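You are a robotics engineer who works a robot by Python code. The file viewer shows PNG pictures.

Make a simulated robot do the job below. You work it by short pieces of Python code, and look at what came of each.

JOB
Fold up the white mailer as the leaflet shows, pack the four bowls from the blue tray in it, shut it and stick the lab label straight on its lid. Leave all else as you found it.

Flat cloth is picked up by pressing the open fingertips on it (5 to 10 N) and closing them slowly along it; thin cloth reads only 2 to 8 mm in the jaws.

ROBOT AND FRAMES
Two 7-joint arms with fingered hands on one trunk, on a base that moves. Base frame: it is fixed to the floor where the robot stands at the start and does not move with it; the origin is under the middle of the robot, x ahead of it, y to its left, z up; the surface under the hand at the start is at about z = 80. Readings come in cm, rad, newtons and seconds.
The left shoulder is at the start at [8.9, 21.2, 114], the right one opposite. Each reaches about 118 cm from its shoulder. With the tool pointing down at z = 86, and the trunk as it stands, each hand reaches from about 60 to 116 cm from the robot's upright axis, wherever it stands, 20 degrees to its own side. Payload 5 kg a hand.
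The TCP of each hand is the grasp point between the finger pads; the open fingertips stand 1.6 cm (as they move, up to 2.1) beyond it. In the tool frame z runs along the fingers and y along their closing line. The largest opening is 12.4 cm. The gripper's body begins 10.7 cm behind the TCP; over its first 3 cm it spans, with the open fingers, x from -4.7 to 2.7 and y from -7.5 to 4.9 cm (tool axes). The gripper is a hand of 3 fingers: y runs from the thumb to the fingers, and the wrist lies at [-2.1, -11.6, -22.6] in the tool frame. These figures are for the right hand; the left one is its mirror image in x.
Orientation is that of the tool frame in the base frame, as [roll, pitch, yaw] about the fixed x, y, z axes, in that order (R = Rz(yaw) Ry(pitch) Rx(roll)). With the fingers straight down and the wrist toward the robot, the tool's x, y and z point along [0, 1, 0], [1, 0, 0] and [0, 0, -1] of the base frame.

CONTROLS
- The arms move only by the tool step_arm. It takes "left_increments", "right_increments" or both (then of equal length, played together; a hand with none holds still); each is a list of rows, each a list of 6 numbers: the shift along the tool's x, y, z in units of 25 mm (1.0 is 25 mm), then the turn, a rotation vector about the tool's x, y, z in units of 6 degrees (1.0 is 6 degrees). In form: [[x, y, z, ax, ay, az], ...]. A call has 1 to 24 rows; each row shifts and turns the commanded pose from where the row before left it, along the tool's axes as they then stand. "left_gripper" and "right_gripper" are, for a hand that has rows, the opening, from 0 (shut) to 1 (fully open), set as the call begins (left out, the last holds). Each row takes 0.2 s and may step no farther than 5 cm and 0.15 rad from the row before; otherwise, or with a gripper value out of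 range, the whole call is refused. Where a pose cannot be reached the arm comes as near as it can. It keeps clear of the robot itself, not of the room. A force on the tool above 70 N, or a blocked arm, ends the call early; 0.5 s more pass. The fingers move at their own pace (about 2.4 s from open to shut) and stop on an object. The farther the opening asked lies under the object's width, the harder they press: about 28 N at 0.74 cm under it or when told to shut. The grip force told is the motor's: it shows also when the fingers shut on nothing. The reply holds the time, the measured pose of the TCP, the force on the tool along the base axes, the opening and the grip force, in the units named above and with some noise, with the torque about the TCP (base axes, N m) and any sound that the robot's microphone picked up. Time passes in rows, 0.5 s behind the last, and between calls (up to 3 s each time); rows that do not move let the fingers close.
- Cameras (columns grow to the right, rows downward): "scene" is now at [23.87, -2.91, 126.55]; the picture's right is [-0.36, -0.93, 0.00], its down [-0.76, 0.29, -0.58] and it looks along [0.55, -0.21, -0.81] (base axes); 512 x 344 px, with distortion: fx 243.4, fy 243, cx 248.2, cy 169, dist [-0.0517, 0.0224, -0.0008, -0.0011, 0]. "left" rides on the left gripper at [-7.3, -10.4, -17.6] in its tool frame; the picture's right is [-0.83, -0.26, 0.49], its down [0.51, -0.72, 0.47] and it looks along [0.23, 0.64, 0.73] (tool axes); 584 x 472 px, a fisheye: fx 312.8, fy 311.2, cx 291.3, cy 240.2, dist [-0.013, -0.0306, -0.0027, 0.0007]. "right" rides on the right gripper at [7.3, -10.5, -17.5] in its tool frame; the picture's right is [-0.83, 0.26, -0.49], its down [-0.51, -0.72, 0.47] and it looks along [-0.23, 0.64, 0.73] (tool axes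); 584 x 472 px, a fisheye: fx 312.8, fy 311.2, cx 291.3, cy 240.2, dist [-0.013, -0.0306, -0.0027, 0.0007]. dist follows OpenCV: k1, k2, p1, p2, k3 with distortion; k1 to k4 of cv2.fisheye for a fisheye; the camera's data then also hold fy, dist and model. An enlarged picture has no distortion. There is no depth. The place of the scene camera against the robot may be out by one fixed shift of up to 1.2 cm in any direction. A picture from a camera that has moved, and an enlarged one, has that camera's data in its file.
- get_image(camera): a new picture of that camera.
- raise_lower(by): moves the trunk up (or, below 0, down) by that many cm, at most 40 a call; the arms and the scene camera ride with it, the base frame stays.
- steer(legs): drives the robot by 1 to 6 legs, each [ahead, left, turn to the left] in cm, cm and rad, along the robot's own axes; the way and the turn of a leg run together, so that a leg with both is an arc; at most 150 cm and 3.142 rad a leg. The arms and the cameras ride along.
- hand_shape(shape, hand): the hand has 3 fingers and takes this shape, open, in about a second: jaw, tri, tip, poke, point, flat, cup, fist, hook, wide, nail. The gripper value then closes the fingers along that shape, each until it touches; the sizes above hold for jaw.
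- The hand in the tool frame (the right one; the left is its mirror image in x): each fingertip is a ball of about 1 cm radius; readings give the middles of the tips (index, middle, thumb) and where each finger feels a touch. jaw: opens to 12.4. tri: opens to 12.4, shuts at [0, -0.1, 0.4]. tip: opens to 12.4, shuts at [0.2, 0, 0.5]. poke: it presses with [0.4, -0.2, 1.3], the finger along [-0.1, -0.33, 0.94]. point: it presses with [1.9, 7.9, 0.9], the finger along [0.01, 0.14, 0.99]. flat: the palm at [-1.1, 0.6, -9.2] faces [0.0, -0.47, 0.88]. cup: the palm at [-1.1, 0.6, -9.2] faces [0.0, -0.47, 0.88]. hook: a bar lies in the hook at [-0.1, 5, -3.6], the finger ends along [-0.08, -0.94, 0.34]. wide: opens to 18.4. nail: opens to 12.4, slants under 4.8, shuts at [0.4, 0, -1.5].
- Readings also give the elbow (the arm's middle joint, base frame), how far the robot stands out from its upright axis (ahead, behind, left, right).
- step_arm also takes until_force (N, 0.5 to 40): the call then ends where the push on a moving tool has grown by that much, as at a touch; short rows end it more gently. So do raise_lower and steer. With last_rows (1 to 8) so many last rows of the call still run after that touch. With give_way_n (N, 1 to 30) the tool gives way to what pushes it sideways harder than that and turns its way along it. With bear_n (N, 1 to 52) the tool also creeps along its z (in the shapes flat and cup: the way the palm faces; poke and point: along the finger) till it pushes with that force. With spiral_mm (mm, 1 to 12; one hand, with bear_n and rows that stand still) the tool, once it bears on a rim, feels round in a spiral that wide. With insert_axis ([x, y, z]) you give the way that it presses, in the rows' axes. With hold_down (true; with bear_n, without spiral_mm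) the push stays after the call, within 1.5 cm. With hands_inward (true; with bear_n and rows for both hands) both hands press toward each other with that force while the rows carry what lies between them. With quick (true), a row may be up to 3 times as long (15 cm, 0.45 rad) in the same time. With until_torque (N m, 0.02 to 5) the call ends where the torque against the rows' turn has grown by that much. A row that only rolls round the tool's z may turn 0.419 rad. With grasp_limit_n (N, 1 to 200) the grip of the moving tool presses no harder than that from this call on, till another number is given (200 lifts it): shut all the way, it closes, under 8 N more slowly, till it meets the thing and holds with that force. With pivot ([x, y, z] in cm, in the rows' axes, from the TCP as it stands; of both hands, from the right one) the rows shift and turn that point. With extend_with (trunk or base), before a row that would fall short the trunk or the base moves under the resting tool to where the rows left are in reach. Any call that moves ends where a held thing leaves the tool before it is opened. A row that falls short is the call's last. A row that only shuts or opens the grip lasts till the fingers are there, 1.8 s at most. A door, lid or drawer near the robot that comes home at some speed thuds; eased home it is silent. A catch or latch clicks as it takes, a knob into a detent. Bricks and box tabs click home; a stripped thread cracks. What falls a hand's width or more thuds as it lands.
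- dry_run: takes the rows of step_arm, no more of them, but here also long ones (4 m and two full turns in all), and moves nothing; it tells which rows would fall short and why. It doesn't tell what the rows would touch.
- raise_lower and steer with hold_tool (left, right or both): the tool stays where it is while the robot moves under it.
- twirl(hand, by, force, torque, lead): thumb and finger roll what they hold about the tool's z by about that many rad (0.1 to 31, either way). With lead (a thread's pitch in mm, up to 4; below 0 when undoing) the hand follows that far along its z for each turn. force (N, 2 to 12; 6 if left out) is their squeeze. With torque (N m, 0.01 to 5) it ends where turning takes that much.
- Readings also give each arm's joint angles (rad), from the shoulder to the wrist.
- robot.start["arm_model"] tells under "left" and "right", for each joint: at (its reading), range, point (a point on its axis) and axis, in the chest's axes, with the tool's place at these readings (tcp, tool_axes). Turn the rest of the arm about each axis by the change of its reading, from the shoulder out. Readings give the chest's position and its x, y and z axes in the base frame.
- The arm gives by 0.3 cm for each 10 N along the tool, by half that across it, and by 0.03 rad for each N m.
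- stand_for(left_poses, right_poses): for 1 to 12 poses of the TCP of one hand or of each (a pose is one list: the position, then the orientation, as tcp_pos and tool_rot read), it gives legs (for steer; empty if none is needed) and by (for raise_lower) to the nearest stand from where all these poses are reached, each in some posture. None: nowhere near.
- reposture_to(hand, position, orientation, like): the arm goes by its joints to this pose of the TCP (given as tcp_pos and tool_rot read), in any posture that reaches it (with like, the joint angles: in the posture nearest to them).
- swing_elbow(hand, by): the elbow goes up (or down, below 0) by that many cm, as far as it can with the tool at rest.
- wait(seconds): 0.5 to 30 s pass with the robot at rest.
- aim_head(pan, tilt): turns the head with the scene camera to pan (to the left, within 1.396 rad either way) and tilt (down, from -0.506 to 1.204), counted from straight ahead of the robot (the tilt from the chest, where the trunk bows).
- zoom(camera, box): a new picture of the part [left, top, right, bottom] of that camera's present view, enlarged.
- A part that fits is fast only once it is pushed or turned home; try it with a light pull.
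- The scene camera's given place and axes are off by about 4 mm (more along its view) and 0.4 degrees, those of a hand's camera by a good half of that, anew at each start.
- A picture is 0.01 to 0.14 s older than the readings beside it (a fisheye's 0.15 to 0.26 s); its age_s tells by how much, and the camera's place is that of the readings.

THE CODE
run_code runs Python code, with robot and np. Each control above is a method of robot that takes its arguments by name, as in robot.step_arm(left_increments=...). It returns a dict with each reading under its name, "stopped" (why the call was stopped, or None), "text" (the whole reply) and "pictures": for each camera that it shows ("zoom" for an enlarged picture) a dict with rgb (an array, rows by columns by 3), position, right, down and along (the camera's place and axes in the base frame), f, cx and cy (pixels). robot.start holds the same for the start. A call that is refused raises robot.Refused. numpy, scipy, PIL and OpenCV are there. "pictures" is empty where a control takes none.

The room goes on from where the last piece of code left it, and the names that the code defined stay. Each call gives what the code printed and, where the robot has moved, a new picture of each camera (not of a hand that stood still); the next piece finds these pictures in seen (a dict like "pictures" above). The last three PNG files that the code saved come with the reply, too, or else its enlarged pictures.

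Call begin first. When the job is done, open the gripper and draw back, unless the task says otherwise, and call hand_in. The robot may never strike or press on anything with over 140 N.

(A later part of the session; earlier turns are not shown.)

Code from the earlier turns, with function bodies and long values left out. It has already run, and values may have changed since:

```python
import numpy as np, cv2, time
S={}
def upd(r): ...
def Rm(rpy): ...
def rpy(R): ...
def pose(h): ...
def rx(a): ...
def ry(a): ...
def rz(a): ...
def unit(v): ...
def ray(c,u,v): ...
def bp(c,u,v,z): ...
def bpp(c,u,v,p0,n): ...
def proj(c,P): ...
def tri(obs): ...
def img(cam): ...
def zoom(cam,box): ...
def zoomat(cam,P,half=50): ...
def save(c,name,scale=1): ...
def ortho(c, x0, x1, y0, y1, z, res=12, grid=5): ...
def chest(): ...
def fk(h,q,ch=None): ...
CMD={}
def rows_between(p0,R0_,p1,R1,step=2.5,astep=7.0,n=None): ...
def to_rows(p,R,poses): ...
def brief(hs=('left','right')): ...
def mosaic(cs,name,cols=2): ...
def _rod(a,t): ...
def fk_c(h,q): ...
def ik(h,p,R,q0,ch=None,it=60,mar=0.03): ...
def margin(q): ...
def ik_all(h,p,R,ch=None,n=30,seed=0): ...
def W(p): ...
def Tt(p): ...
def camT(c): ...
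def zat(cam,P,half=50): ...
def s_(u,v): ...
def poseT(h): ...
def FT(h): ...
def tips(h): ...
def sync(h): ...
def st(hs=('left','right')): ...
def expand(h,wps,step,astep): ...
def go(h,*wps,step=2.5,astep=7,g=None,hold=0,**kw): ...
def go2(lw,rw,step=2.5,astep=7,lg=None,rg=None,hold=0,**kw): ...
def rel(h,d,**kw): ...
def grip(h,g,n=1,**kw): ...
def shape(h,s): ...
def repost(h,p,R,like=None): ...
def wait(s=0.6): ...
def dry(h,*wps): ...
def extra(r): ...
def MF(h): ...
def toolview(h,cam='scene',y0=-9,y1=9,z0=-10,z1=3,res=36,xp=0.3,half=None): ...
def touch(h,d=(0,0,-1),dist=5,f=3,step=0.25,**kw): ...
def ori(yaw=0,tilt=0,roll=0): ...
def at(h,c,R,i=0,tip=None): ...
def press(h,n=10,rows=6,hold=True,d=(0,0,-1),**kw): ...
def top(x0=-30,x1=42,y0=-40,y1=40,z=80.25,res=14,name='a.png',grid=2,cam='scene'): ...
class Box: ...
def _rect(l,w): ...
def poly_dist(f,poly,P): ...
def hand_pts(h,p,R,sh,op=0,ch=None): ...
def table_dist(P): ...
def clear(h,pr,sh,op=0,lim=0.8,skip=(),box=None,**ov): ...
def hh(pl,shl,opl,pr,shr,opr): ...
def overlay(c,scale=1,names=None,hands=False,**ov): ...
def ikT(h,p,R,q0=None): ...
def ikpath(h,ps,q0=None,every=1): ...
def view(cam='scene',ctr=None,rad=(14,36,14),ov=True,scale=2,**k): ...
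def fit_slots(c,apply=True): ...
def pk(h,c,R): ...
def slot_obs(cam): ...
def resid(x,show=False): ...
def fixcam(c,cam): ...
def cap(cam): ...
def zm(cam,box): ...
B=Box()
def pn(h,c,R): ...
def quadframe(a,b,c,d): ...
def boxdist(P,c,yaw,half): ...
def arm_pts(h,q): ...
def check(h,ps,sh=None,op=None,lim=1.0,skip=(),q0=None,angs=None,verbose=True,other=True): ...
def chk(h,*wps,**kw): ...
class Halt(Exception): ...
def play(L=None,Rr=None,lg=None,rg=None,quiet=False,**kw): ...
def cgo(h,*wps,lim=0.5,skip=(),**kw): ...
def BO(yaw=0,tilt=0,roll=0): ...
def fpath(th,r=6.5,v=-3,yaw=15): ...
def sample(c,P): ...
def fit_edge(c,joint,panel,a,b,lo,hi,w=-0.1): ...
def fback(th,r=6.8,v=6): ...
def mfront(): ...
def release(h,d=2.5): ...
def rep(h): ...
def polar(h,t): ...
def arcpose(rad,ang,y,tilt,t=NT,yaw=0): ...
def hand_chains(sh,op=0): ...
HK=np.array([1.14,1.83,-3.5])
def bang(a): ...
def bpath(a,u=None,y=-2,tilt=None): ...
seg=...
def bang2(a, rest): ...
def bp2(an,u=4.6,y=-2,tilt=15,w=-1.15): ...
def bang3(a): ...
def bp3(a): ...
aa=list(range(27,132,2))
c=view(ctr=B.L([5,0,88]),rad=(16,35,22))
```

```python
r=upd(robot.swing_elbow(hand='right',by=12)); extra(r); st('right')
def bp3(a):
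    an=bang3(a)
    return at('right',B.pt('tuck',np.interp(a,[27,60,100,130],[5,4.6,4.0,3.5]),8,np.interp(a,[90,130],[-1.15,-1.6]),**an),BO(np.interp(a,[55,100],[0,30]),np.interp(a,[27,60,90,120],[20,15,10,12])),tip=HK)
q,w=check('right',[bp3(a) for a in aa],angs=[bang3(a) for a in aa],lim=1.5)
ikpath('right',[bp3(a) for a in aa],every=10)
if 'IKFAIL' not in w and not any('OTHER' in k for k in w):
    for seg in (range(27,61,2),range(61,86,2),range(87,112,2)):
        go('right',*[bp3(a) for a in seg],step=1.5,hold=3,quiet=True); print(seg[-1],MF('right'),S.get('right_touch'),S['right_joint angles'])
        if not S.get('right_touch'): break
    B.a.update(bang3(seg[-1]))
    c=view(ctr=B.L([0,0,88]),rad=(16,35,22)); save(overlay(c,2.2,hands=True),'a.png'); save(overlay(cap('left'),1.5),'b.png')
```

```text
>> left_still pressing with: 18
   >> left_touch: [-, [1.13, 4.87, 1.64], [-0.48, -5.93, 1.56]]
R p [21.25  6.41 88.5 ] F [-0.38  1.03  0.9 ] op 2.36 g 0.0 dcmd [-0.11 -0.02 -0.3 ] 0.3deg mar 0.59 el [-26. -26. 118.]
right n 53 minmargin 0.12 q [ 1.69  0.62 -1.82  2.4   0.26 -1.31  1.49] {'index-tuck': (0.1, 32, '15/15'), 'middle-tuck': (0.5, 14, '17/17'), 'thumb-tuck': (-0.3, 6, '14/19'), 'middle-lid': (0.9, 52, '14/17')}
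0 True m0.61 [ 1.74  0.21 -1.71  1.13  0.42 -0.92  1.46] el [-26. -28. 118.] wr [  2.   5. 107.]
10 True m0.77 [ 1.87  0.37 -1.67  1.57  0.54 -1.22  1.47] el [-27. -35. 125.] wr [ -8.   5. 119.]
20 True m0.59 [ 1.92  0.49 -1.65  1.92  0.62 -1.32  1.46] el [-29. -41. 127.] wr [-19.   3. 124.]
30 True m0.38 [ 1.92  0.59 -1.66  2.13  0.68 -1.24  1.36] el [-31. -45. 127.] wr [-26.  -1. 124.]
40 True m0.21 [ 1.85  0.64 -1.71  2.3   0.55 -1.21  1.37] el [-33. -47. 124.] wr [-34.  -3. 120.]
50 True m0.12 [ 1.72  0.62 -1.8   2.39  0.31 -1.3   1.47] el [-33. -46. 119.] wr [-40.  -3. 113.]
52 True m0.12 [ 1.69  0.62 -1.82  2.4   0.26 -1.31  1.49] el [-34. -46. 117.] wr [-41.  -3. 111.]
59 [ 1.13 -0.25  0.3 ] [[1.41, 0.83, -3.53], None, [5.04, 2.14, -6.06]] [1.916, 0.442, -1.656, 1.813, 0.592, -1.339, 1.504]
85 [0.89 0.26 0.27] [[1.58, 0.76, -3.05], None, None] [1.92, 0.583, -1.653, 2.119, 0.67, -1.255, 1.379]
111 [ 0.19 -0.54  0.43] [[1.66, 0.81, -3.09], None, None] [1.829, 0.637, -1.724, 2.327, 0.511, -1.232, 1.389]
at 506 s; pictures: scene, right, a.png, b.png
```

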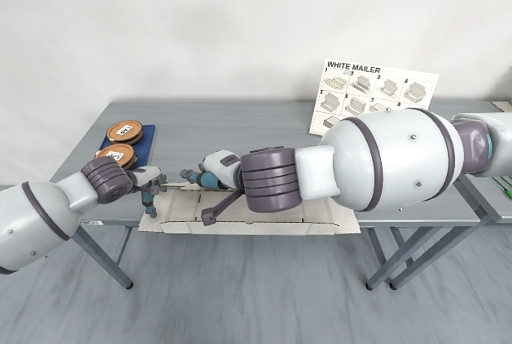

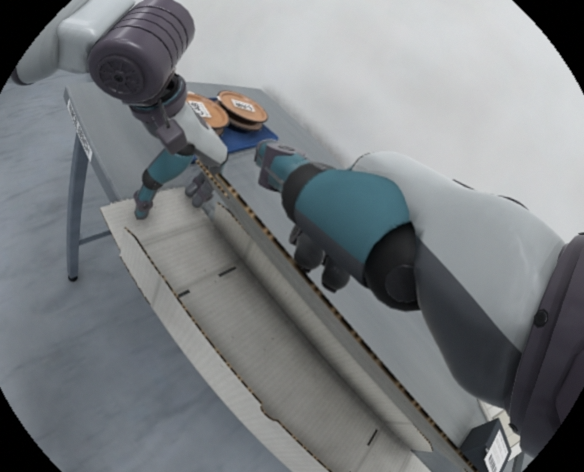

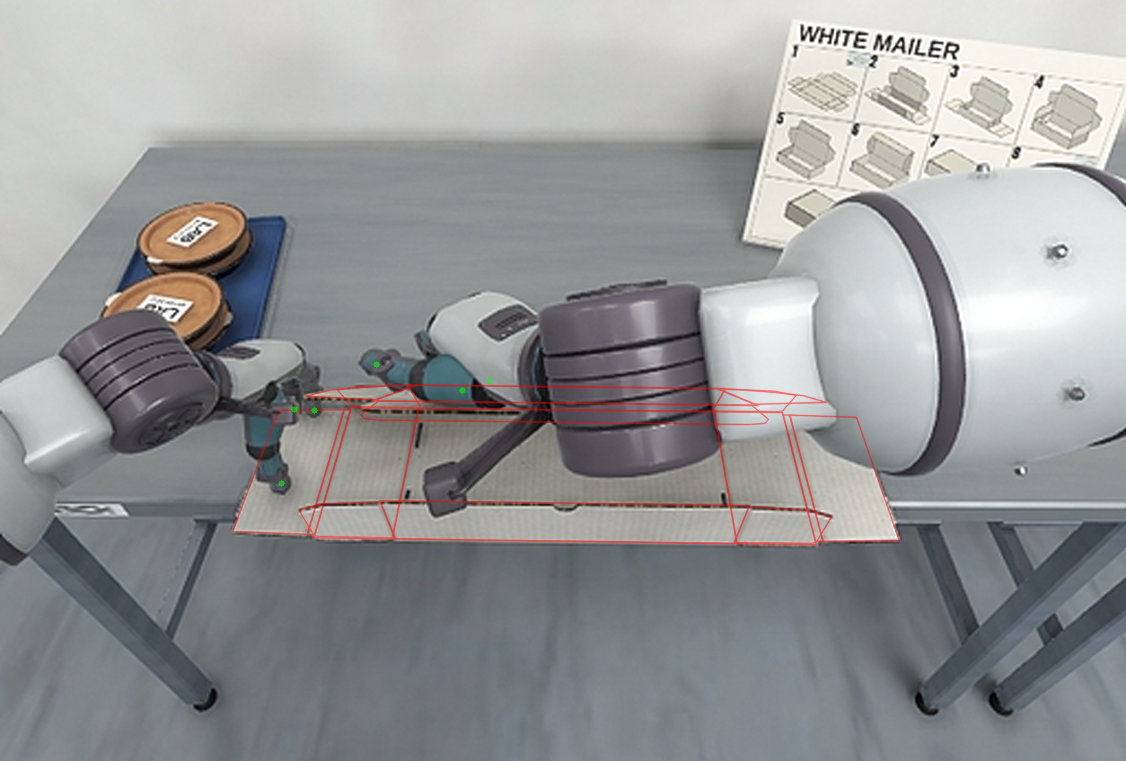

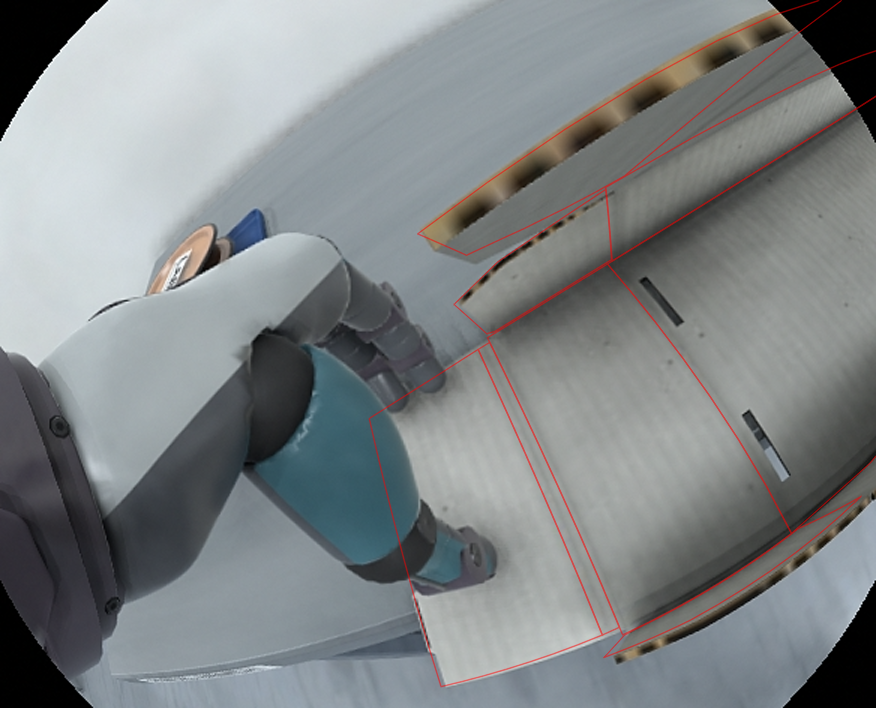

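```python
def mback(lo=70,hi=145): return fit_edge(cap('left'),'back','earBL',(0.5,-7.55),(5.2,-7.1),lo,hi)
print(mback(100,125))
a=111
for tgt in (121,127,129,131,133,135,137):
    go('right',*[bp3(x) for x in np.arange(a+2,tgt+0.1,2)],step=1.2,hold=2,quiet=True); a=tgt
    m=mback(tgt-12,tgt+8); print(tgt,m,MF('right'),S.get('right_touch'))
    if m[0]>=129.5: break
B.a.update(bang3(a)); i1=overlay(cap('left'),1.3)
def bp4(x):
    an=bang2(x,a-35)
    return at('right',B.pt('tuck',np.interp(x,[100,130],[4.0,3.5]),8,np.interp(x,[90,130],[-1.15,-1.6]),**an),BO(30,11),tip=HK)
go('right',*[bp4(x) for x in np.arange(a-1,84,-2)],step=1.5,hold=3,quiet=True); print(S.get('right_touch'),mback(75,110))
B.a.update(back=mback(75,110)[0],lid=4,tuck=1)
mosaic([i1,overlay(cap('left'),1.3)],'b.png')
c=view(ctr=B.L([0,0,88]),rad=(16,35,22)); save(overlay(c,2.2,hands=True),'a.png')
```

```text
(113.0, -47.8)
121 (123.0, -73.2) [ 0.66 -0.08  0.86] [[1.65, 0.81, -2.97], None, None]
127 (128.5, -55.8) [0.81 0.44 1.16] [[1.56, 0.8, -3.17], None, None]
129 (131.0, -50.8) [0.28 0.31 0.98] [[1.5, 0.73, -2.96], None, None]
None (98.5, -64.0)
at 515 s; pictures: scene, right, b.png, a.png
```

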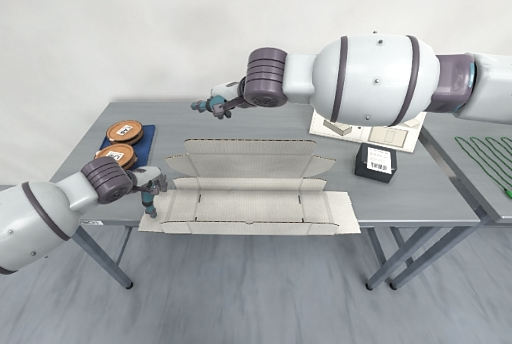

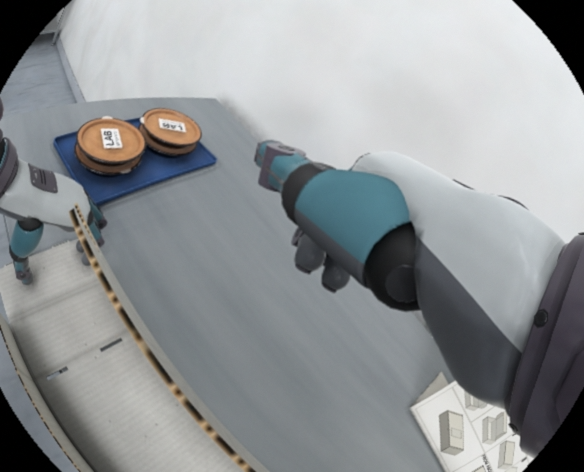

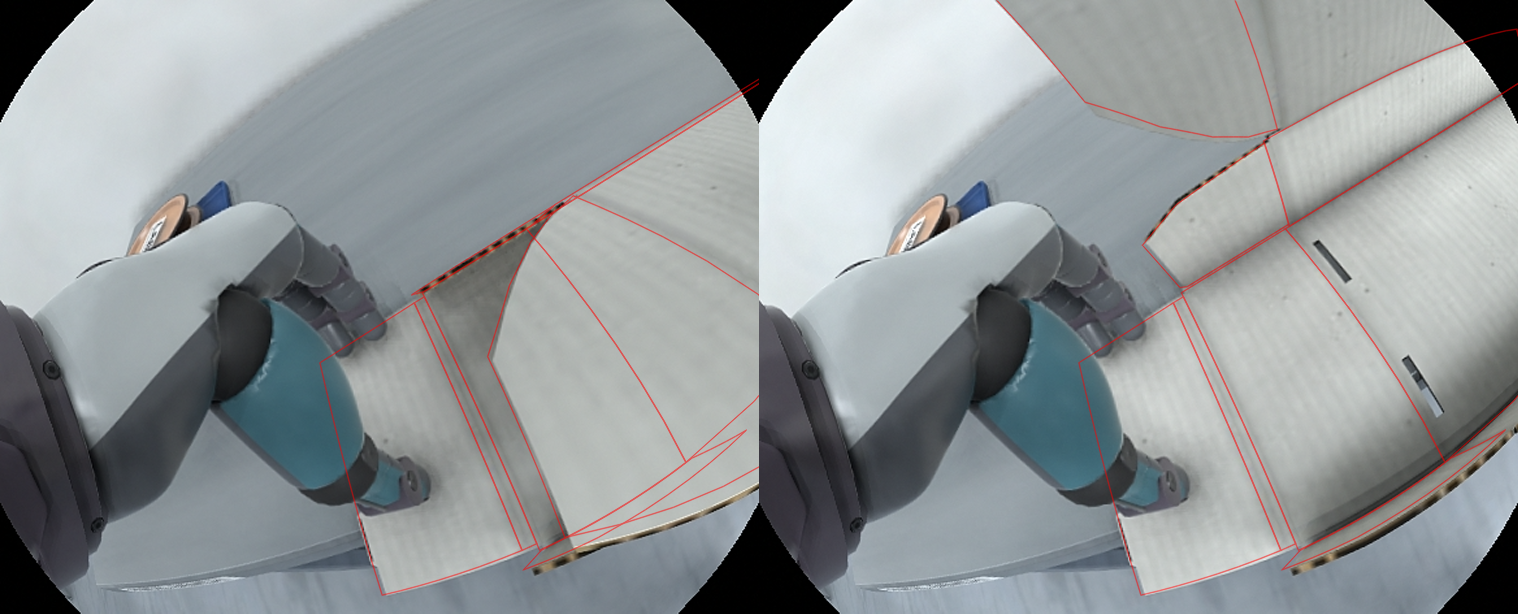

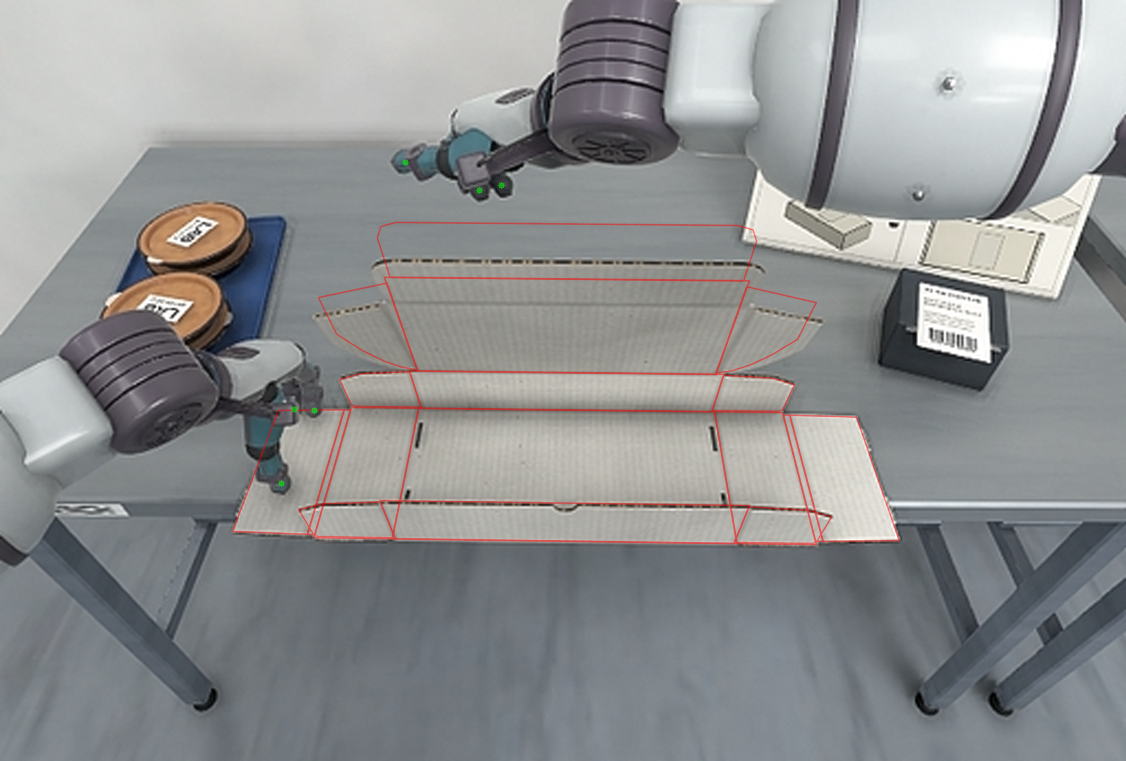

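```python
def mlid(c,lo=-25,hi=25):
    l=fit_edge(c,'lid','dustL',(0.6,-15.4),(6.5,-13.4),lo,hi); return l
c=view(ctr=B.L([0,0,88]),rad=(16,35,22))
l=mlid(c); B.a['lid']=l[0]; t=fit_edge(c,'tuck','tuck',(7.3,-12),(7.3,12),-20,25); B.a['tuck']=t[0]; print(l,t)
KN=np.array([-1.5,6.9,-4.4])  # middle finger's knuckle
Rk=BO(0,0)
def kp(an,u=3.0,w=1.2,y=2): return at('right',B.pt('tuck',u,y,w,**an),Rk,tip=KN)
p1=kp({},w=3.5)
wps=[(CMD['right'][0]+[0,0,6],None),(p1[0]+[0,0,10],Rk),p1]
chk('right',*wps,lim=1)
for an in (dict(back=92,lid=3,tuck=1),dict(back=84,lid=-4,tuck=0),dict(back=80,lid=-8,tuck=-1)):
    print(clear('right',kp(an),'hook',lim=1,**an))
```

```text
(12.75, -23.9) (1.5, -48.4)
right n 16 minmargin 0.20 q [ 1.96  0.52 -1.74  2.3   0.83 -1.61  1.83] {'index-tuck': (1.0, 13, '7/15'), 'middle-tuck': (0.4, 13, '8/17')}
['index[7/15]-tuck 0.5', 'middle[8/17]-tuck 0.0']
['index[7/15]-tuck 0.7', 'middle[8/17]-tuck 0.0']
['index[7/15]-tuck 0.8', 'middle[8/17]-tuck 0.0']
at 515 s; pictures: 534_zoom.png
```

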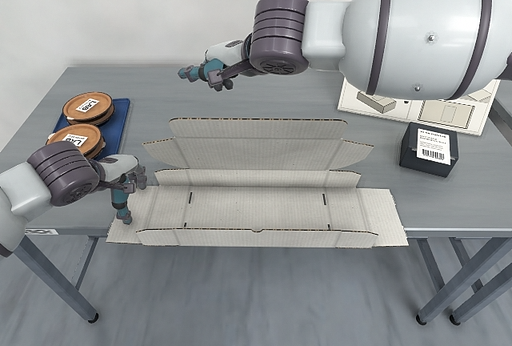

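```python
p1=kp({},w=4.0)
go('right',(CMD['right'][0]+[0,0,6],None),(p1[0]+[0,0,10],Rk),p1,quiet=True)
def meas():
    c=view(ctr=B.L([0,0,88]),rad=(16,35,22))
    b=mback(60,110); B.a['back']=b[0]
    l=fit_edge(c,'lid','dustL',(0.6,-15.4),(6.5,-13.4),-30,25); B.a['lid']=l[0]
    t=fit_edge(c,'tuck','tuck',(7.3,6),(7.3,13),-20,25); B.a['tuck']=t[0]; print(b,l,t); return c
seq=[dict(back=b,lid=l,tuck=0) for b,l in ((96,10),(92,6),(88,3),(85,0),(82,-2))]
go('right',*[kp(a) for a in seq],step=1.2,hold=2,quiet=True); meas()
go('right',*[kp(a) for a in seq[::-1]],step=1.2,hold=2,quiet=True); c=meas()
save(overlay(c,2.2,hands=True),'a.png'); save(overlay(cap('left'),1.5),'b.png')
```

```text
(70.5, -25.7) (8.75, -22.2) (6.75, -28.2)
(81.25, -43.7) (23.25, -28.0) (17.25, -6.7)
at 527 s; pictures: scene, right, a.png, b.png
```

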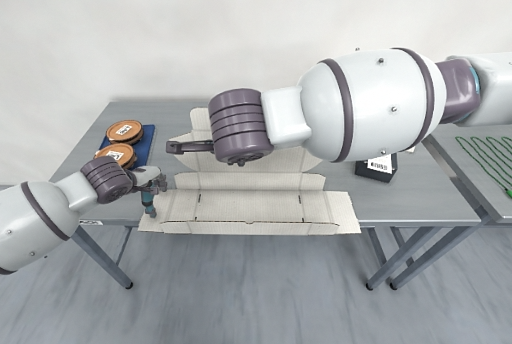

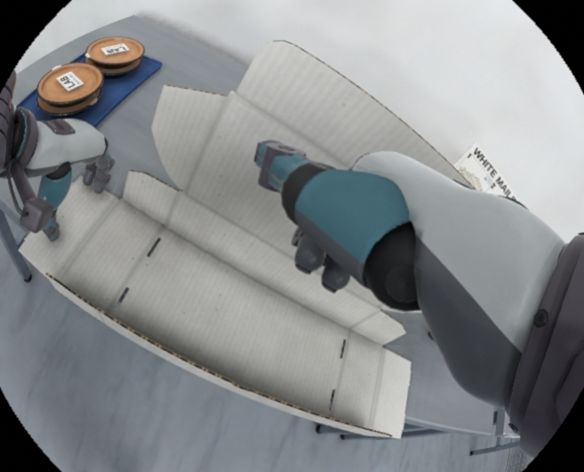

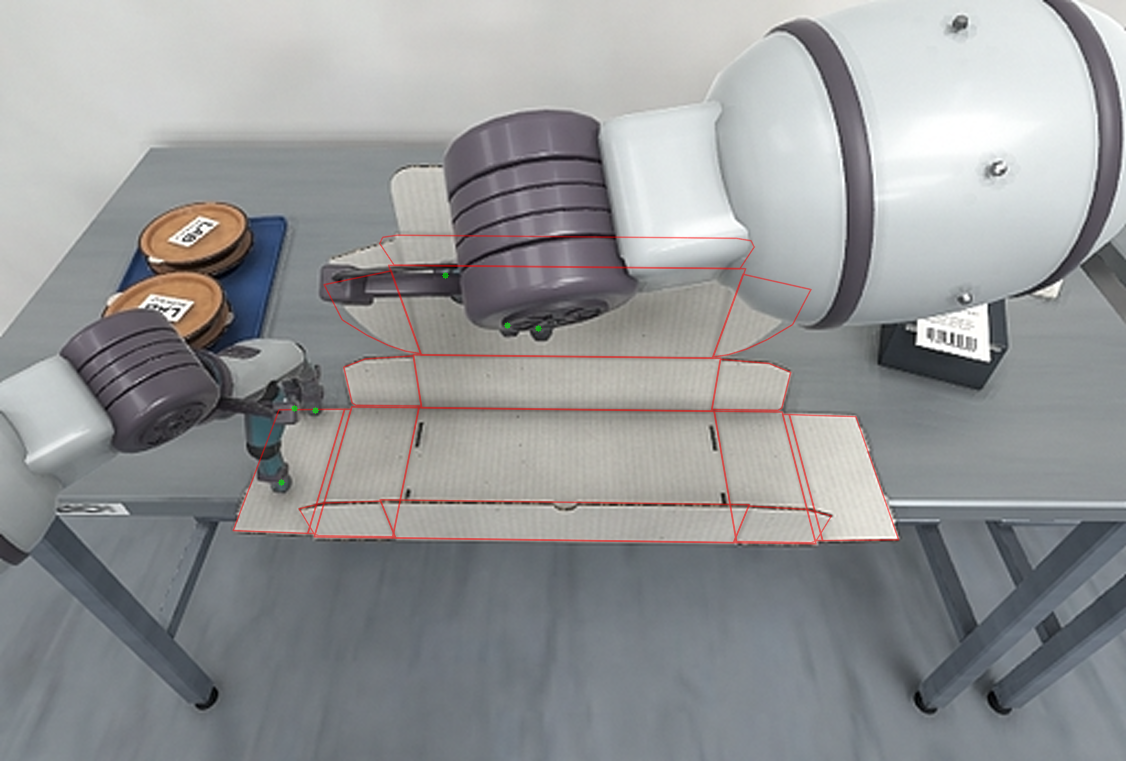

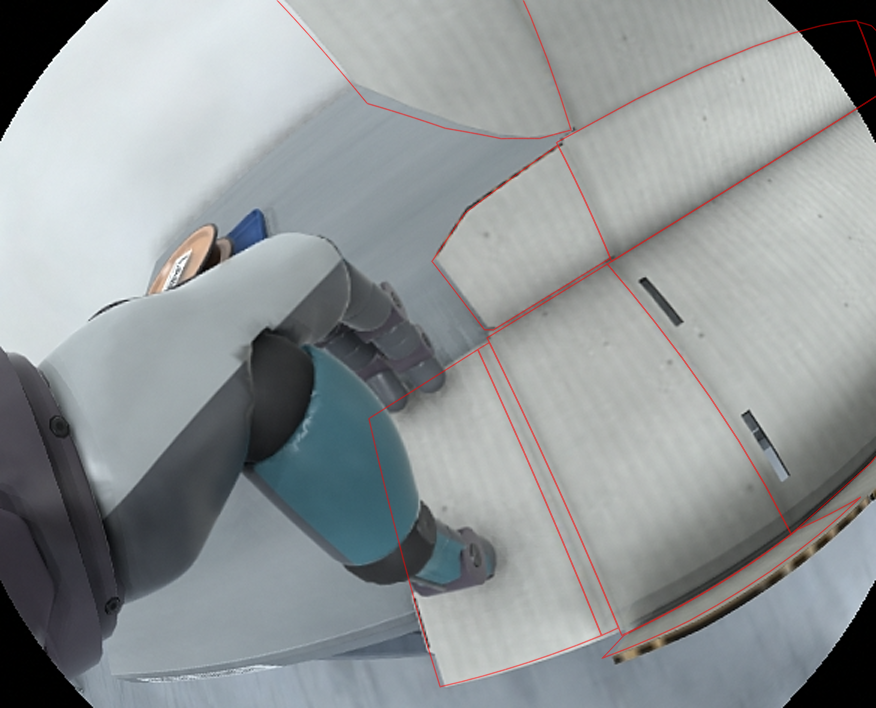

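```python
B.a.update(back=81.5,lid=11,tuck=1)
cgo('right',(CMD['right'][0]+[-5,-4,0],None),(B.L([-2,-28,104]),BO(50,10)),(B.L([4,-30,98]),BO(60,25)),quiet=True)
shape('right','point'); wait(0.6)
cr=cap('right'); c=view(ctr=B.L([0,0,88]),rad=(16,35,22))
for cc in (c,cr):
    print(fit_edge(cc,'back','earBR',(0.5,7.55),(5.2,7.1),70,100),fit_edge(cc,'lid','dustR',(0.6,15.4),(6.5,13.4),-10,25),fit_edge(cc,'lid','tuck',(7.3,-12),(7.3,12),-10,25))
save(overlay(c,2.2,hands=True),'a.png'); save(overlay(cr,1.8),'b.png')
```

```text
>> left_still pressing with: 18
   >> left_touch: [[-1.28, 5.17, 1.51], [1.12, 4.95, 1.58], [-0.54, -5.68, 1.56]]
   >> left_still pressing with: 18
   >> left_touch: [[-1.33, 5.2, 1.58], [1.18, 4.93, 1.55], [-0.43, -5.6, 1.47]]
(81.75, -39.4) (7.75, -34.0) (10.25, -37.8)
(83.0, -35.0) (5.0, -11.3) (6.75, -1.5)
at 533 s; pictures: scene, right, a.png, b.png
```

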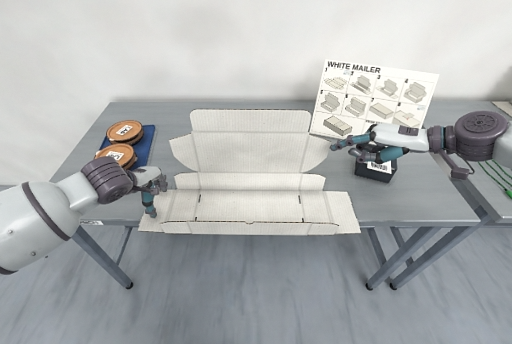

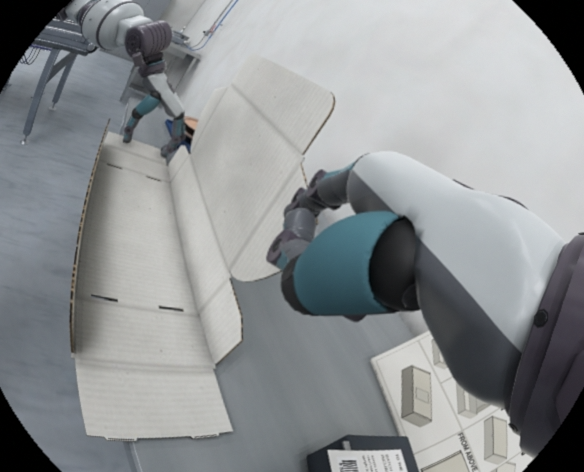

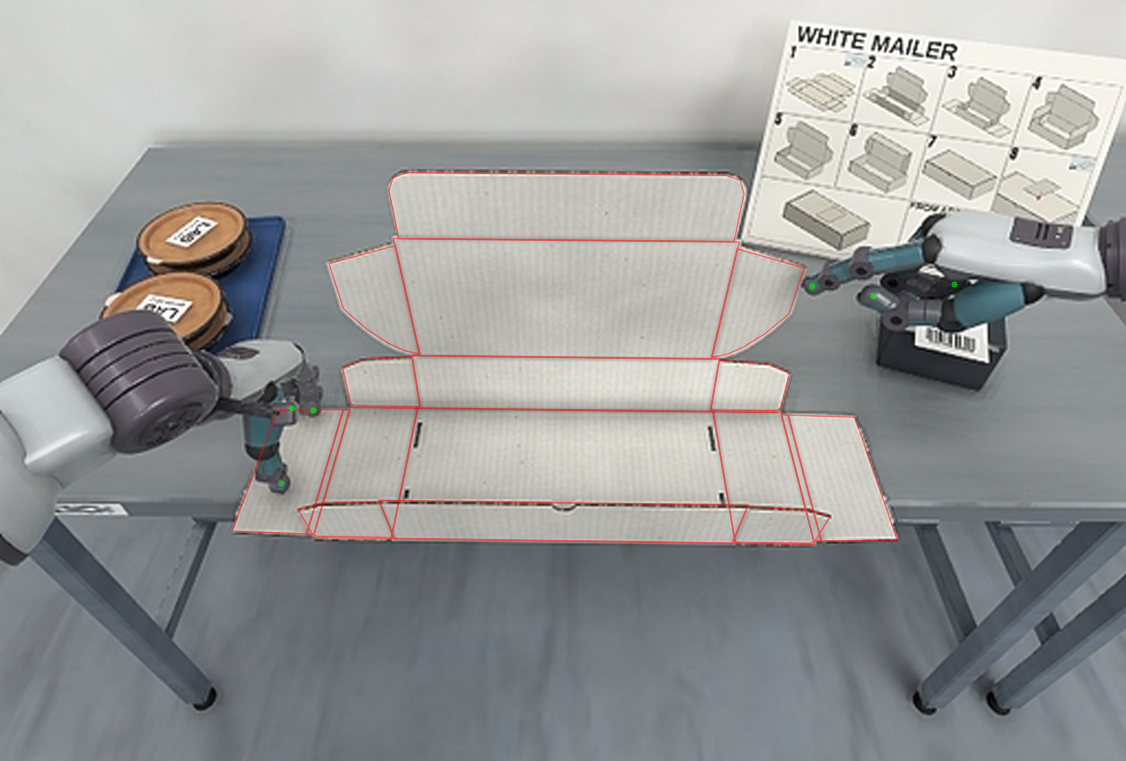

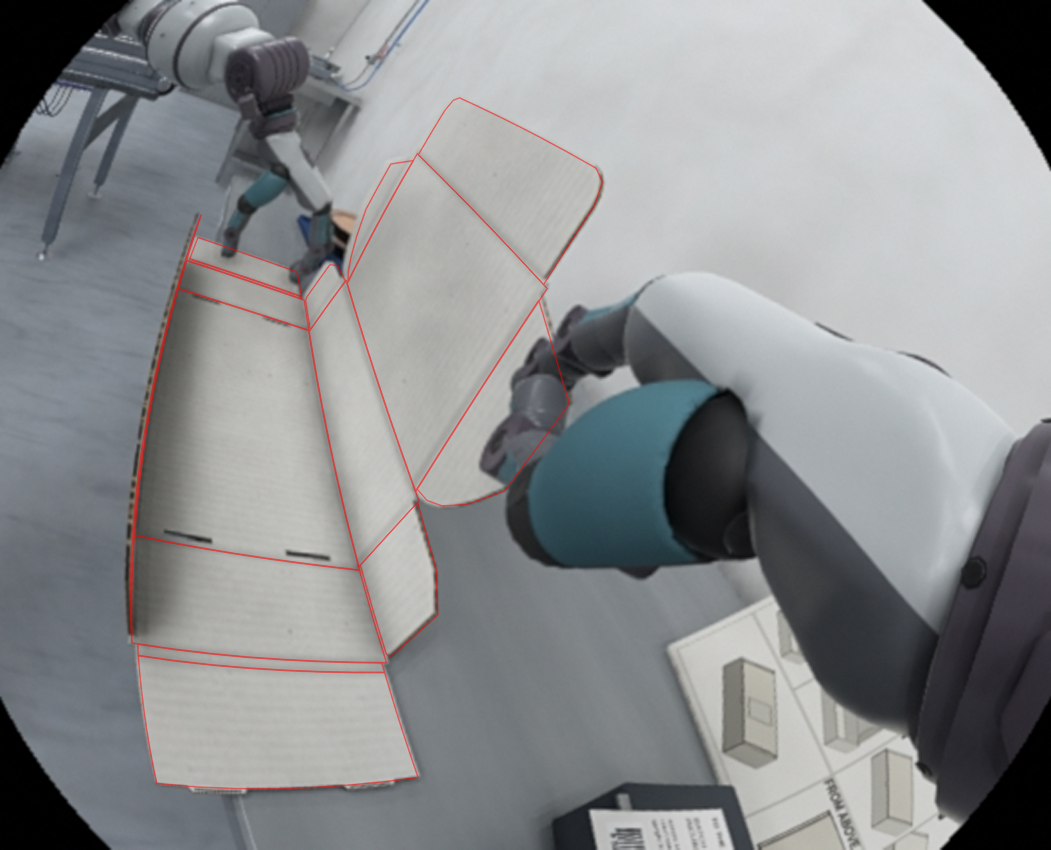

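```python
B.a.update(back=82,lid=10,tuck=1)
release('left',3)
cgo('left',(B.L([0,29.5,95]),BO(0,0)),(B.L([-2,16,96]),BO(-60,0)),(B.L([-1.5,2,92]),BO(-90,0)),(B.L([-1.5,2,82.8]),BO(-90,0)),g=1,lim=0.3,quiet=True); wait(0.5)
def press(h,n=10,rows=6,hold=True,**kw):
    a={h+'_increments':[[0]*6]*rows,'bear_n':n}
    if hold: a['hold_down']=True
    a.update(kw)
    r=upd(robot.step_arm(**a)); extra(r); sync(h); return r
press('left',14); st()
SG={'R':-1,'L':1}; HN={'R':'right','L':'left'}
def earpose(name,th,u=6.3,z=5.0,w=-1.15,yaw=None,tilt=None,**ov):
    k=name[-1]; g=SG[k]; fr=name[3]=='F'
    v=(g if fr else -g)*z
    c=B.pt(name,u,v,w,**{name:th},**ov)
    if yaw is None: yaw=np.interp(th,[0,128],[50,85]) if fr else np.interp(th,[0,60,128],[95,70,50])
    if tilt is None: tilt=0 if fr else np.interp(th,[0,50,100],[12,5,-5])
    return pn(HN[k],c,BO(-g*yaw,tilt))
for name in ('earFR','earBR'):
    ths=list(range(-15,131,5))
    check('right',[earpose(name,t) for t in ths],angs=[{name:max(t,0)} for t in ths],lim=1.2)
```

```text
>> left_still pressing with: 14
   >> left_touch: [-, [1.11, 7.46, 1.49], [0.07, -7.26, 1.18]]
L p [-15.2    2.47  81.7 ] F [ 0.5   3.81 13.7 ] op 11.67 g 0.0 dcmd [0. 0. 0.] 0.0deg mar 0.78 el [-43.  47. 102.]
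R p [-10.2  -29.82  98.01] F [-0.34  0.62  0.3 ] op 0.0 g 0.1 dcmd [-0.13 -0.13 -0.01] 0.4deg mar 0.34 el [-57. -66. 126.]
right n 30 minmargin 0.28 q [ 1.92  1.02 -1.99  1.81  2.04 -0.7  -1.03] {'index-earFR': (-0.2, 7, '13/16')}
right n 30 minmargin 0.36 q [ 2.11  0.98 -2.2   1.94  1.35 -0.52  0.19] {'index-earBR': (-0.0, 27, '13/16')}
at 541 s; pictures: scene, left
```

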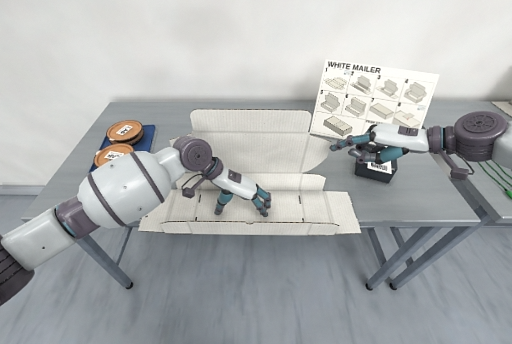

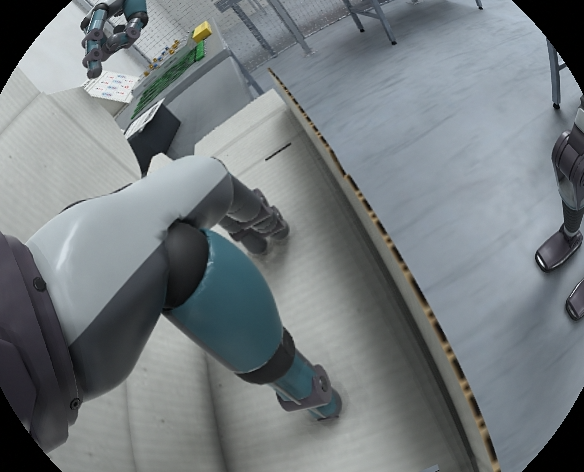

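```python
def mwalls(c=None):
    c=c or view(ctr=B.L([0,0,88]),rad=(16,35,22))
    f=fit_edge(c,'front','front',(7.85,-15),(7.85,15),75,105); B.a['front']=f[0]
    return c,f
c,f=mwalls(); fit_slots(c); print(f)
def backpush(th,w=-1.1): return pn('right',B.pt('back',6.3,-14.5,w,back=th),BO(115,25))
pb=backpush(72)
pre=(pb[0]+[1,-12,3],pb[1])
q,w=chk('right',(pre[0]+[-2,-3,8],BO(100,20)),pre,pb,lim=1.0)
check('right',[backpush(t) for t in (75,85,95,100)],angs=[dict(back=max(t,82)) for t in (75,85,95,100)],q0=q)
```

```text
slots 2 o [-13.77   0.12] yaw -1.13 res 0.01
(85.5, -56.0)
right n 15 minmargin 0.04 q [ 1.59  0.34 -1.47  0.33  2.43 -1.77 -2.08] {'index-dustR': (0.8, 1, '16/16'), 'IKFAIL': (0, 13)}
right n 4 minmargin 0.27 q [ 1.56  0.52 -1.46  0.7   2.45 -1.62 -1.96] {'index-back': (0.0, 1, '16/16'), 'index-lid': (0.3, 1, '15/16'), 'index-dustR': (0.7, 1, '13/16')}
at 543 s; pictures: 559_zoom.png
```

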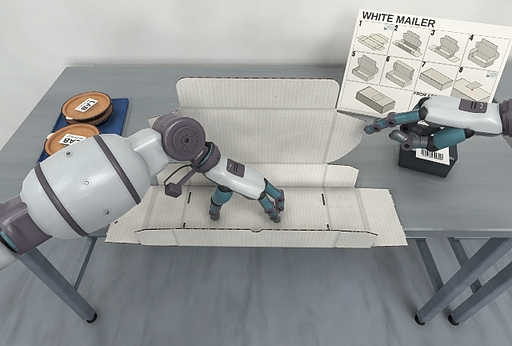

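```python
def backpush(th,w=-1.1): return pn('right',B.pt('back',6.0,-15,w,back=th),BO(100,20))
pb=backpush(70); pre=(pb[0]+[0,-12,1],pb[1])
wps=[(CMD['right'][0]+[0,-6,0],None),(pre[0]+[0,-2,8],BO(95,20)),pre,pb]
q,w=chk('right',*wps,lim=1.0)
check('right',[backpush(t) for t in (75,85,95,100)],angs=[dict(back=max(t,82)) for t in (75,85,95,100)],q0=q)
if not w:
    go('right',*wps,quiet=True)
    def mb(): 
        c=view(ctr=B.L([0,0,88]),rad=(16,35,22)); return fit_edge(c,'back','earBR',(0.5,7.55),(5.2,7.1),72,112)[0]
    for peak in (93,99,105):
        go('right',*[backpush(t) for t in np.linspace(78,peak,6)],step=0.6,hold=3,quiet=True); a=mb(); f=MF('right')
        go('right',backpush(78),step=0.4,hold=2,quiet=True); b=mb(); print(peak,a,f,'rest',b)
        if b>=89.5: break
    B.a['back']=b
    save(overlay(view(ctr=B.L([0,0,88]),rad=(16,35,22)),2.2,hands=True),'a.png')
```

```text
right n 18 minmargin 0.22 q [ 1.64  0.66 -1.66  0.92  2.6  -1.28 -1.84] {'middle-block': (0.4, 12, '17/18'), 'thumb-block': (0.8, 12, '6/17')}
right n 4 minmargin 0.27 q [ 1.64  0.75 -1.67  1.08  2.58 -1.21 -1.8 ] {'index-back': (0.0, 1, '16/16'), 'index-lid': (0.2, 1, '13/16'), 'index-dustR': (0.3, 1, '13/16'), 'thumb-earBR': (0.0, 1, '17/17'), 'index-earBR': (0.7, 1, '12/16')}
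at 543 s; pictures: none, as the robot has not moved
```

```python
pre=(pb[0]+[0,-7,2],pb[1])
wps=[(CMD['right'][0]+[0,-6,0],None),(pre[0]+[0,-3,9],BO(95,20)),pre,pb]
q,w=chk('right',*wps,lim=1.0)
def mb(): 
    c=view(ctr=B.L([0,0,88]),rad=(16,35,22)); return fit_edge(c,'back','earBR',(0.3,7.57),(3,7.3),72,112)[0]
if not w:
    go('right',*wps,quiet=True)
    for peak in (93,99,105):
        go('right',*[backpush(t) for t in np.linspace(78,peak,6)],step=0.6,hold=3,quiet=True); a=mb(); f=MF('right')
        go('right',backpush(78),step=0.4,hold=2,quiet=True); b=mb(); print(peak,a,f,'rest',b)
        if b>=89.5: break
    B.a['back']=b
    c=view(ctr=B.L([0,0,88]),rad=(16,35,22)); fit_slots(c); save(overlay(c,2.2,hands=True),'a.png')
```

```text
right n 15 minmargin 0.24 q [ 1.63  0.66 -1.65  0.92  2.59 -1.28 -1.84] {}
93 88.0 [0.06 0.24 0.  ] rest 88.5
99 91.5 [ 1.86  0.08 -0.11] rest 92.25
slots 2 o [-13.72   0.06] yaw -1.01 res 0.01
at 560 s; pictures: scene, right, left, a.png
```

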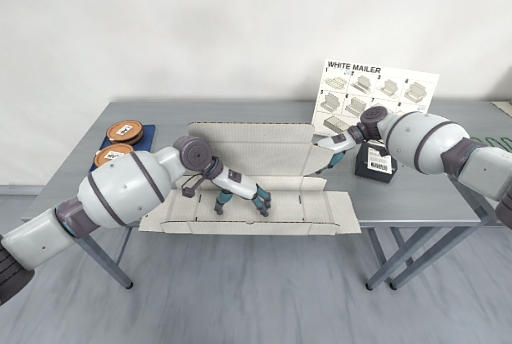

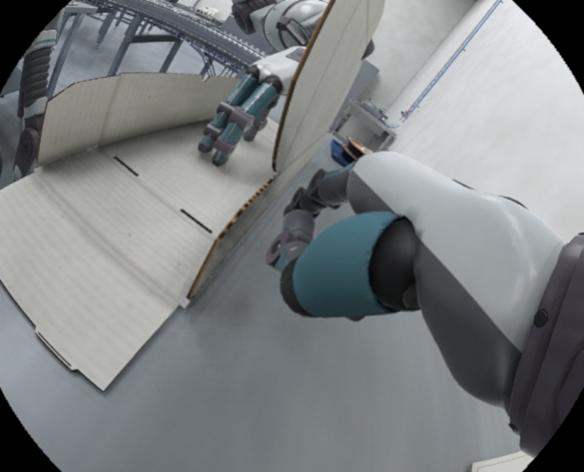

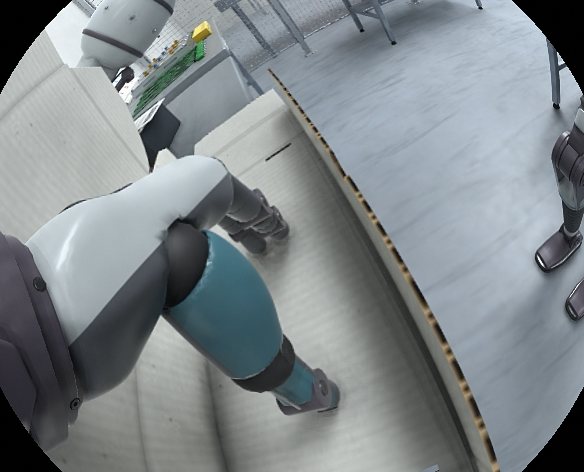

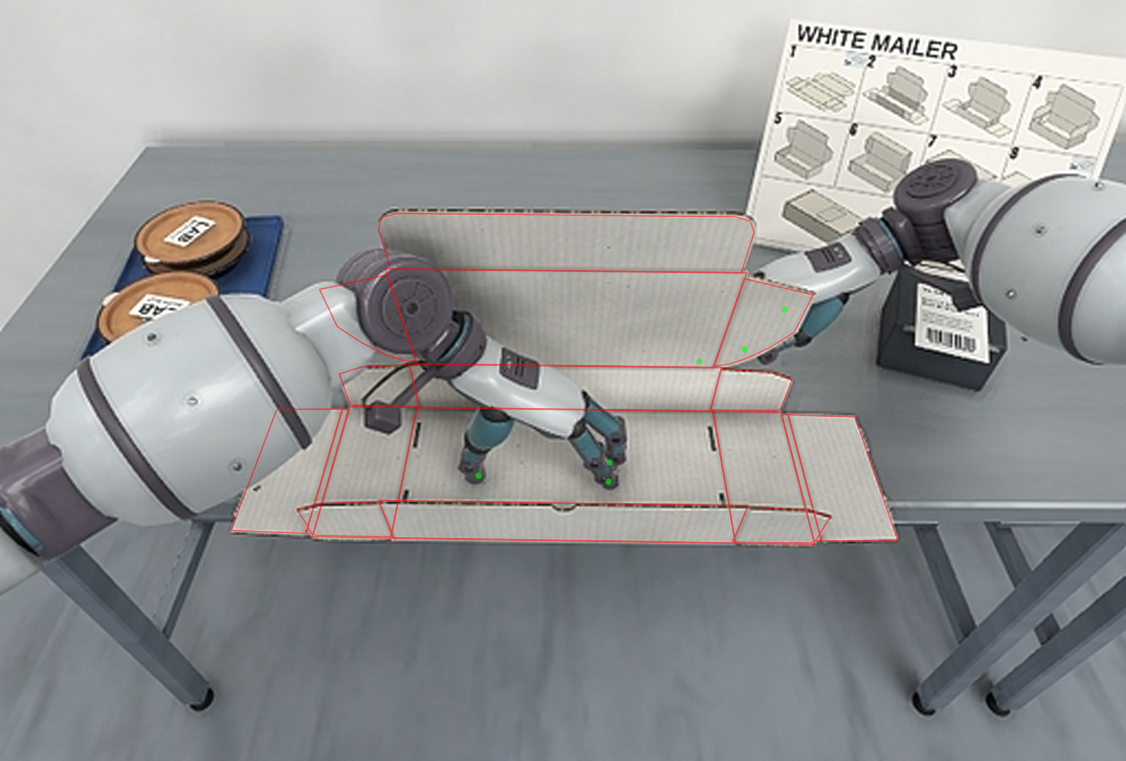

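```python
press('left',22,rows=4)
def mbl():
    c=view(ctr=B.L([0,0,88]),rad=(16,35,22)); b=fit_edge(c,'back','earBR',(0.3,7.57),(3,7.3),72,120)[0]; B.a['back']=b
    l=fit_edge(c,'lid','tuck',(7.3,-13),(7.3,0),-30,20)[0]; B.a['lid']=l; return b,l,c
print(mbl()[:2])
for peak in (105,111):
    go('right',*[backpush(t) for t in np.linspace(88,peak,6)],step=0.5,hold=3,quiet=True); b,l,c=mbl(); f=MF('right'); fit_slots(c,False); print(peak,b,l,f,S.get('right_touch'))
    wait(3)
go('right',*[backpush(t) for t in (100,90,78)],step=0.5,hold=2,quiet=True); b,l,c=mbl(); print('rest',b,l); fit_slots(c)
save(overlay(c,2.2,hands=True),'a.png')
```

```text
>> left_still pressing with: 22
   >> left_touch: [-, [1.08, 7.49, 1.49], [-0.59, -7.6, 1.12]]
(92.5, 8.75)
slots 2 o [-13.72   0.05] yaw -1.10 res 0.01
105 96.5 3.25 [5.32 0.12 0.39] [[2.52, 8.2, 0.49], None, None]
   >> left_still pressing with: 22
   >> left_touch: [-, [1.08, 7.52, 1.55], [-0.52, -7.59, 1.17]]
   >> right_touch: [[2.56, 8.33, 0.6], -, -]
slots 2 o [-13.78   0.03] yaw -1.55 res 0.0
111 103.25 -6.25 [ 6.9  -0.31  0.78] [[2.51, 8.31, 0.7], None, None]
   >> left_still pressing with: 22
   >> left_touch: [-, [1.2, 7.59, 1.46], [-0.47, -7.63, 1.25]]
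   >> right_touch: [[2.54, 8.45, 0.66], -, -]
rest 96.5 -1.75
slots 2 o [-13.8    0.03] yaw -1.50 res 0.0
at 581 s; pictures: scene, a.png
```

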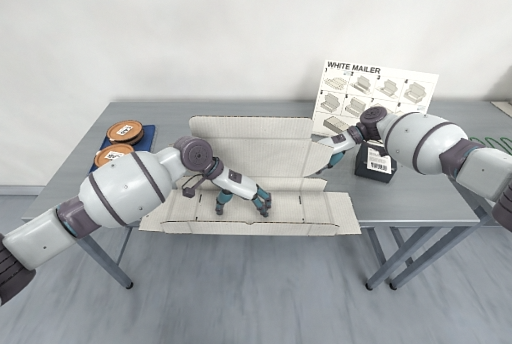

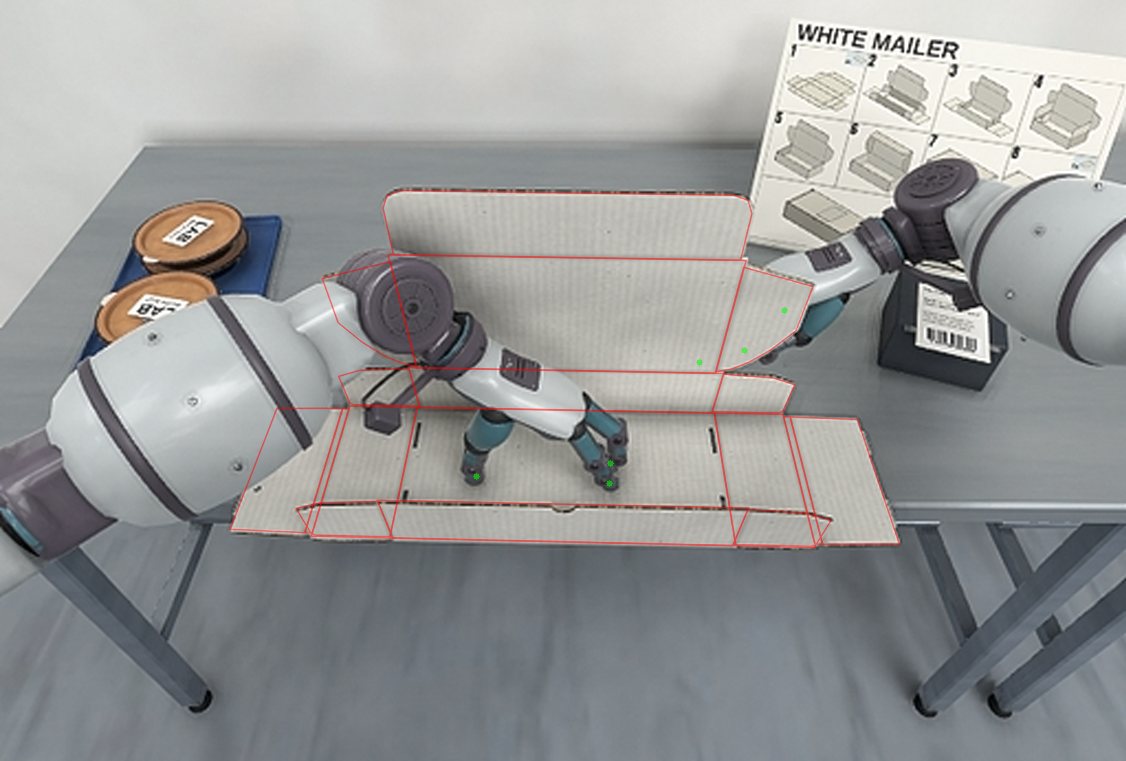

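```python
def backin(th,w=1.0): return pn('right',B.pt('back',6.3,-14.5,w,back=th),BO(35,5))
pi=backin(105)
wps=[pre,(pre[0]+[0,-3,9],BO(95,20)),(B.L([2,-32,95]),BO(60,5)),(pi[0]+[-1,0,6],pi[1]),pi]
q,w=chk('right',*wps,lim=0.7)
if not w:
    go('right',*wps,quiet=True)
    for tgt in (91,89,87,85):
        go('right',backin(tgt),step=0.25,hold=2,quiet=True); go('right',backin(102),step=0.5,hold=2,quiet=True)
        c=view(ctr=B.L([0,0,88]),rad=(16,35,22)); b=fit_edge(cap('right'),'back','earBR',(0.3,7.57),(5,7.15),78,105); t=fit_edge(c,'back','tuck',(7.3,-13),(7.3,0),78,105); print(tgt,b,t)
        if t[0]<91: break
    B.a['back']=t[0]
    def frontpush(th): return pn('right',B.pt('front',6.5,12,-1.1,front=th),BO(15,15))
    pf=frontpush(75)
    cgo('right',(pi[0]+[-1,0,6],pi[1]),(pf[0]+[0,0,6],pf[1]),pf,quiet=True)
    for tgt in (90,92,94):
        go('right',frontpush(tgt),step=0.3,hold=2,quiet=True); go('right',frontpush(78),step=0.6,hold=2,quiet=True)
        f=fit_edge(cap('left'),'front','front',(7.85,-12),(7.85,12),75,105); f2=fit_edge(view(),'front','front',(7.85,-15),(7.85,-3),75,105); print(tgt,f,f2)
        if f2[0]>89.2: break
    B.a['front']=f2[0]
    c=view(ctr=B.L([0,0,88]),rad=(16,35,22)); save(overlay(c,2.2,hands=True),'a.png')
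```

```text
right n 21 minmargin 0.40 q [ 1.65  1.12 -1.72  2.03  0.78 -0.61  0.68] {'index-dustR': (0.2, 10, '16/16'), 'index-back': (0.6, 20, '13/16'), 'index-lid': (0.6, 20, '13/16')}
at 581 s; pictures: none, as the robot has not moved
```

```python
pi=backin(108)
wps=[pre,(pre[0]+[0,-6,9],BO(95,20)),(B.L([0,-35,95]),BO(75,10)),(B.L([-5,-27,95]),BO(45,5)),(pi[0]+[-1,0,6],pi[1]),pi]
q,w=chk('right',*wps,lim=0.7)
if not w:
    go('right',*wps,quiet=True)
    for tgt in (91,89,87,85):
        go('right',backin(tgt),step=0.25,hold=2,quiet=True); go('right',backin(102),step=0.5,hold=2,quiet=True)
        c=view(ctr=B.L([0,0,88]),rad=(16,35,22)); t=fit_edge(c,'back','tuck',(7.3,0),(7.3,13),78,105); print(tgt,t)
        if t[0]<91: break
    B.a['back']=t[0]
    def frontpush(th): return pn('right',B.pt('front',6.5,12,-1.1,front=th),BO(15,15))
    pf=frontpush(75)
    cgo('right',(pi[0]+[-1,0,6],pi[1]),(pf[0]+[0,0,6],pf[1]),pf,quiet=True)
    for tgt in (90,92,94):
        go('right',frontpush(tgt),step=0.3,hold=2,quiet=True); go('right',frontpush(78),step=0.6,hold=2,quiet=True)
        f=fit_edge(cap('left'),'front','front',(7.85,-12),(7.85,12),75,105); f2=fit_edge(view(),'front','front',(7.85,-15),(7.85,-3),75,105); print(tgt,f,f2)
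        if f2[0]>89.2: break
    B.a['front']=f2[0]
    c=view(ctr=B.L([0,0,88]),rad=(16,35,22)); save(overlay(c,2.2,hands=True),'a.png')
```

```text
right n 26 minmargin 0.35 q [ 1.58  1.12 -1.65  2.04  0.79 -0.63  0.66] {}
91 (88.0, -35.0)
Traceback (most recent call last):
  File "code64", line 13, in <module>
    cgo('right',(pi[0]+[-1,0,6],pi[1]),(pf[0]+[0,0,6],pf[1]),pf,quiet=True)
    ~~~^^^^^^^^^^^^^^^^^^^^^^^^^^^^^^^^^^^^^^^^^^^^^^^^^^^^^^^^^^^^^^^^^^^^
Halt: clearance {'IKFAIL': (0, 13)}
at 594 s; pictures: scene, right, 596_zoom.png
```

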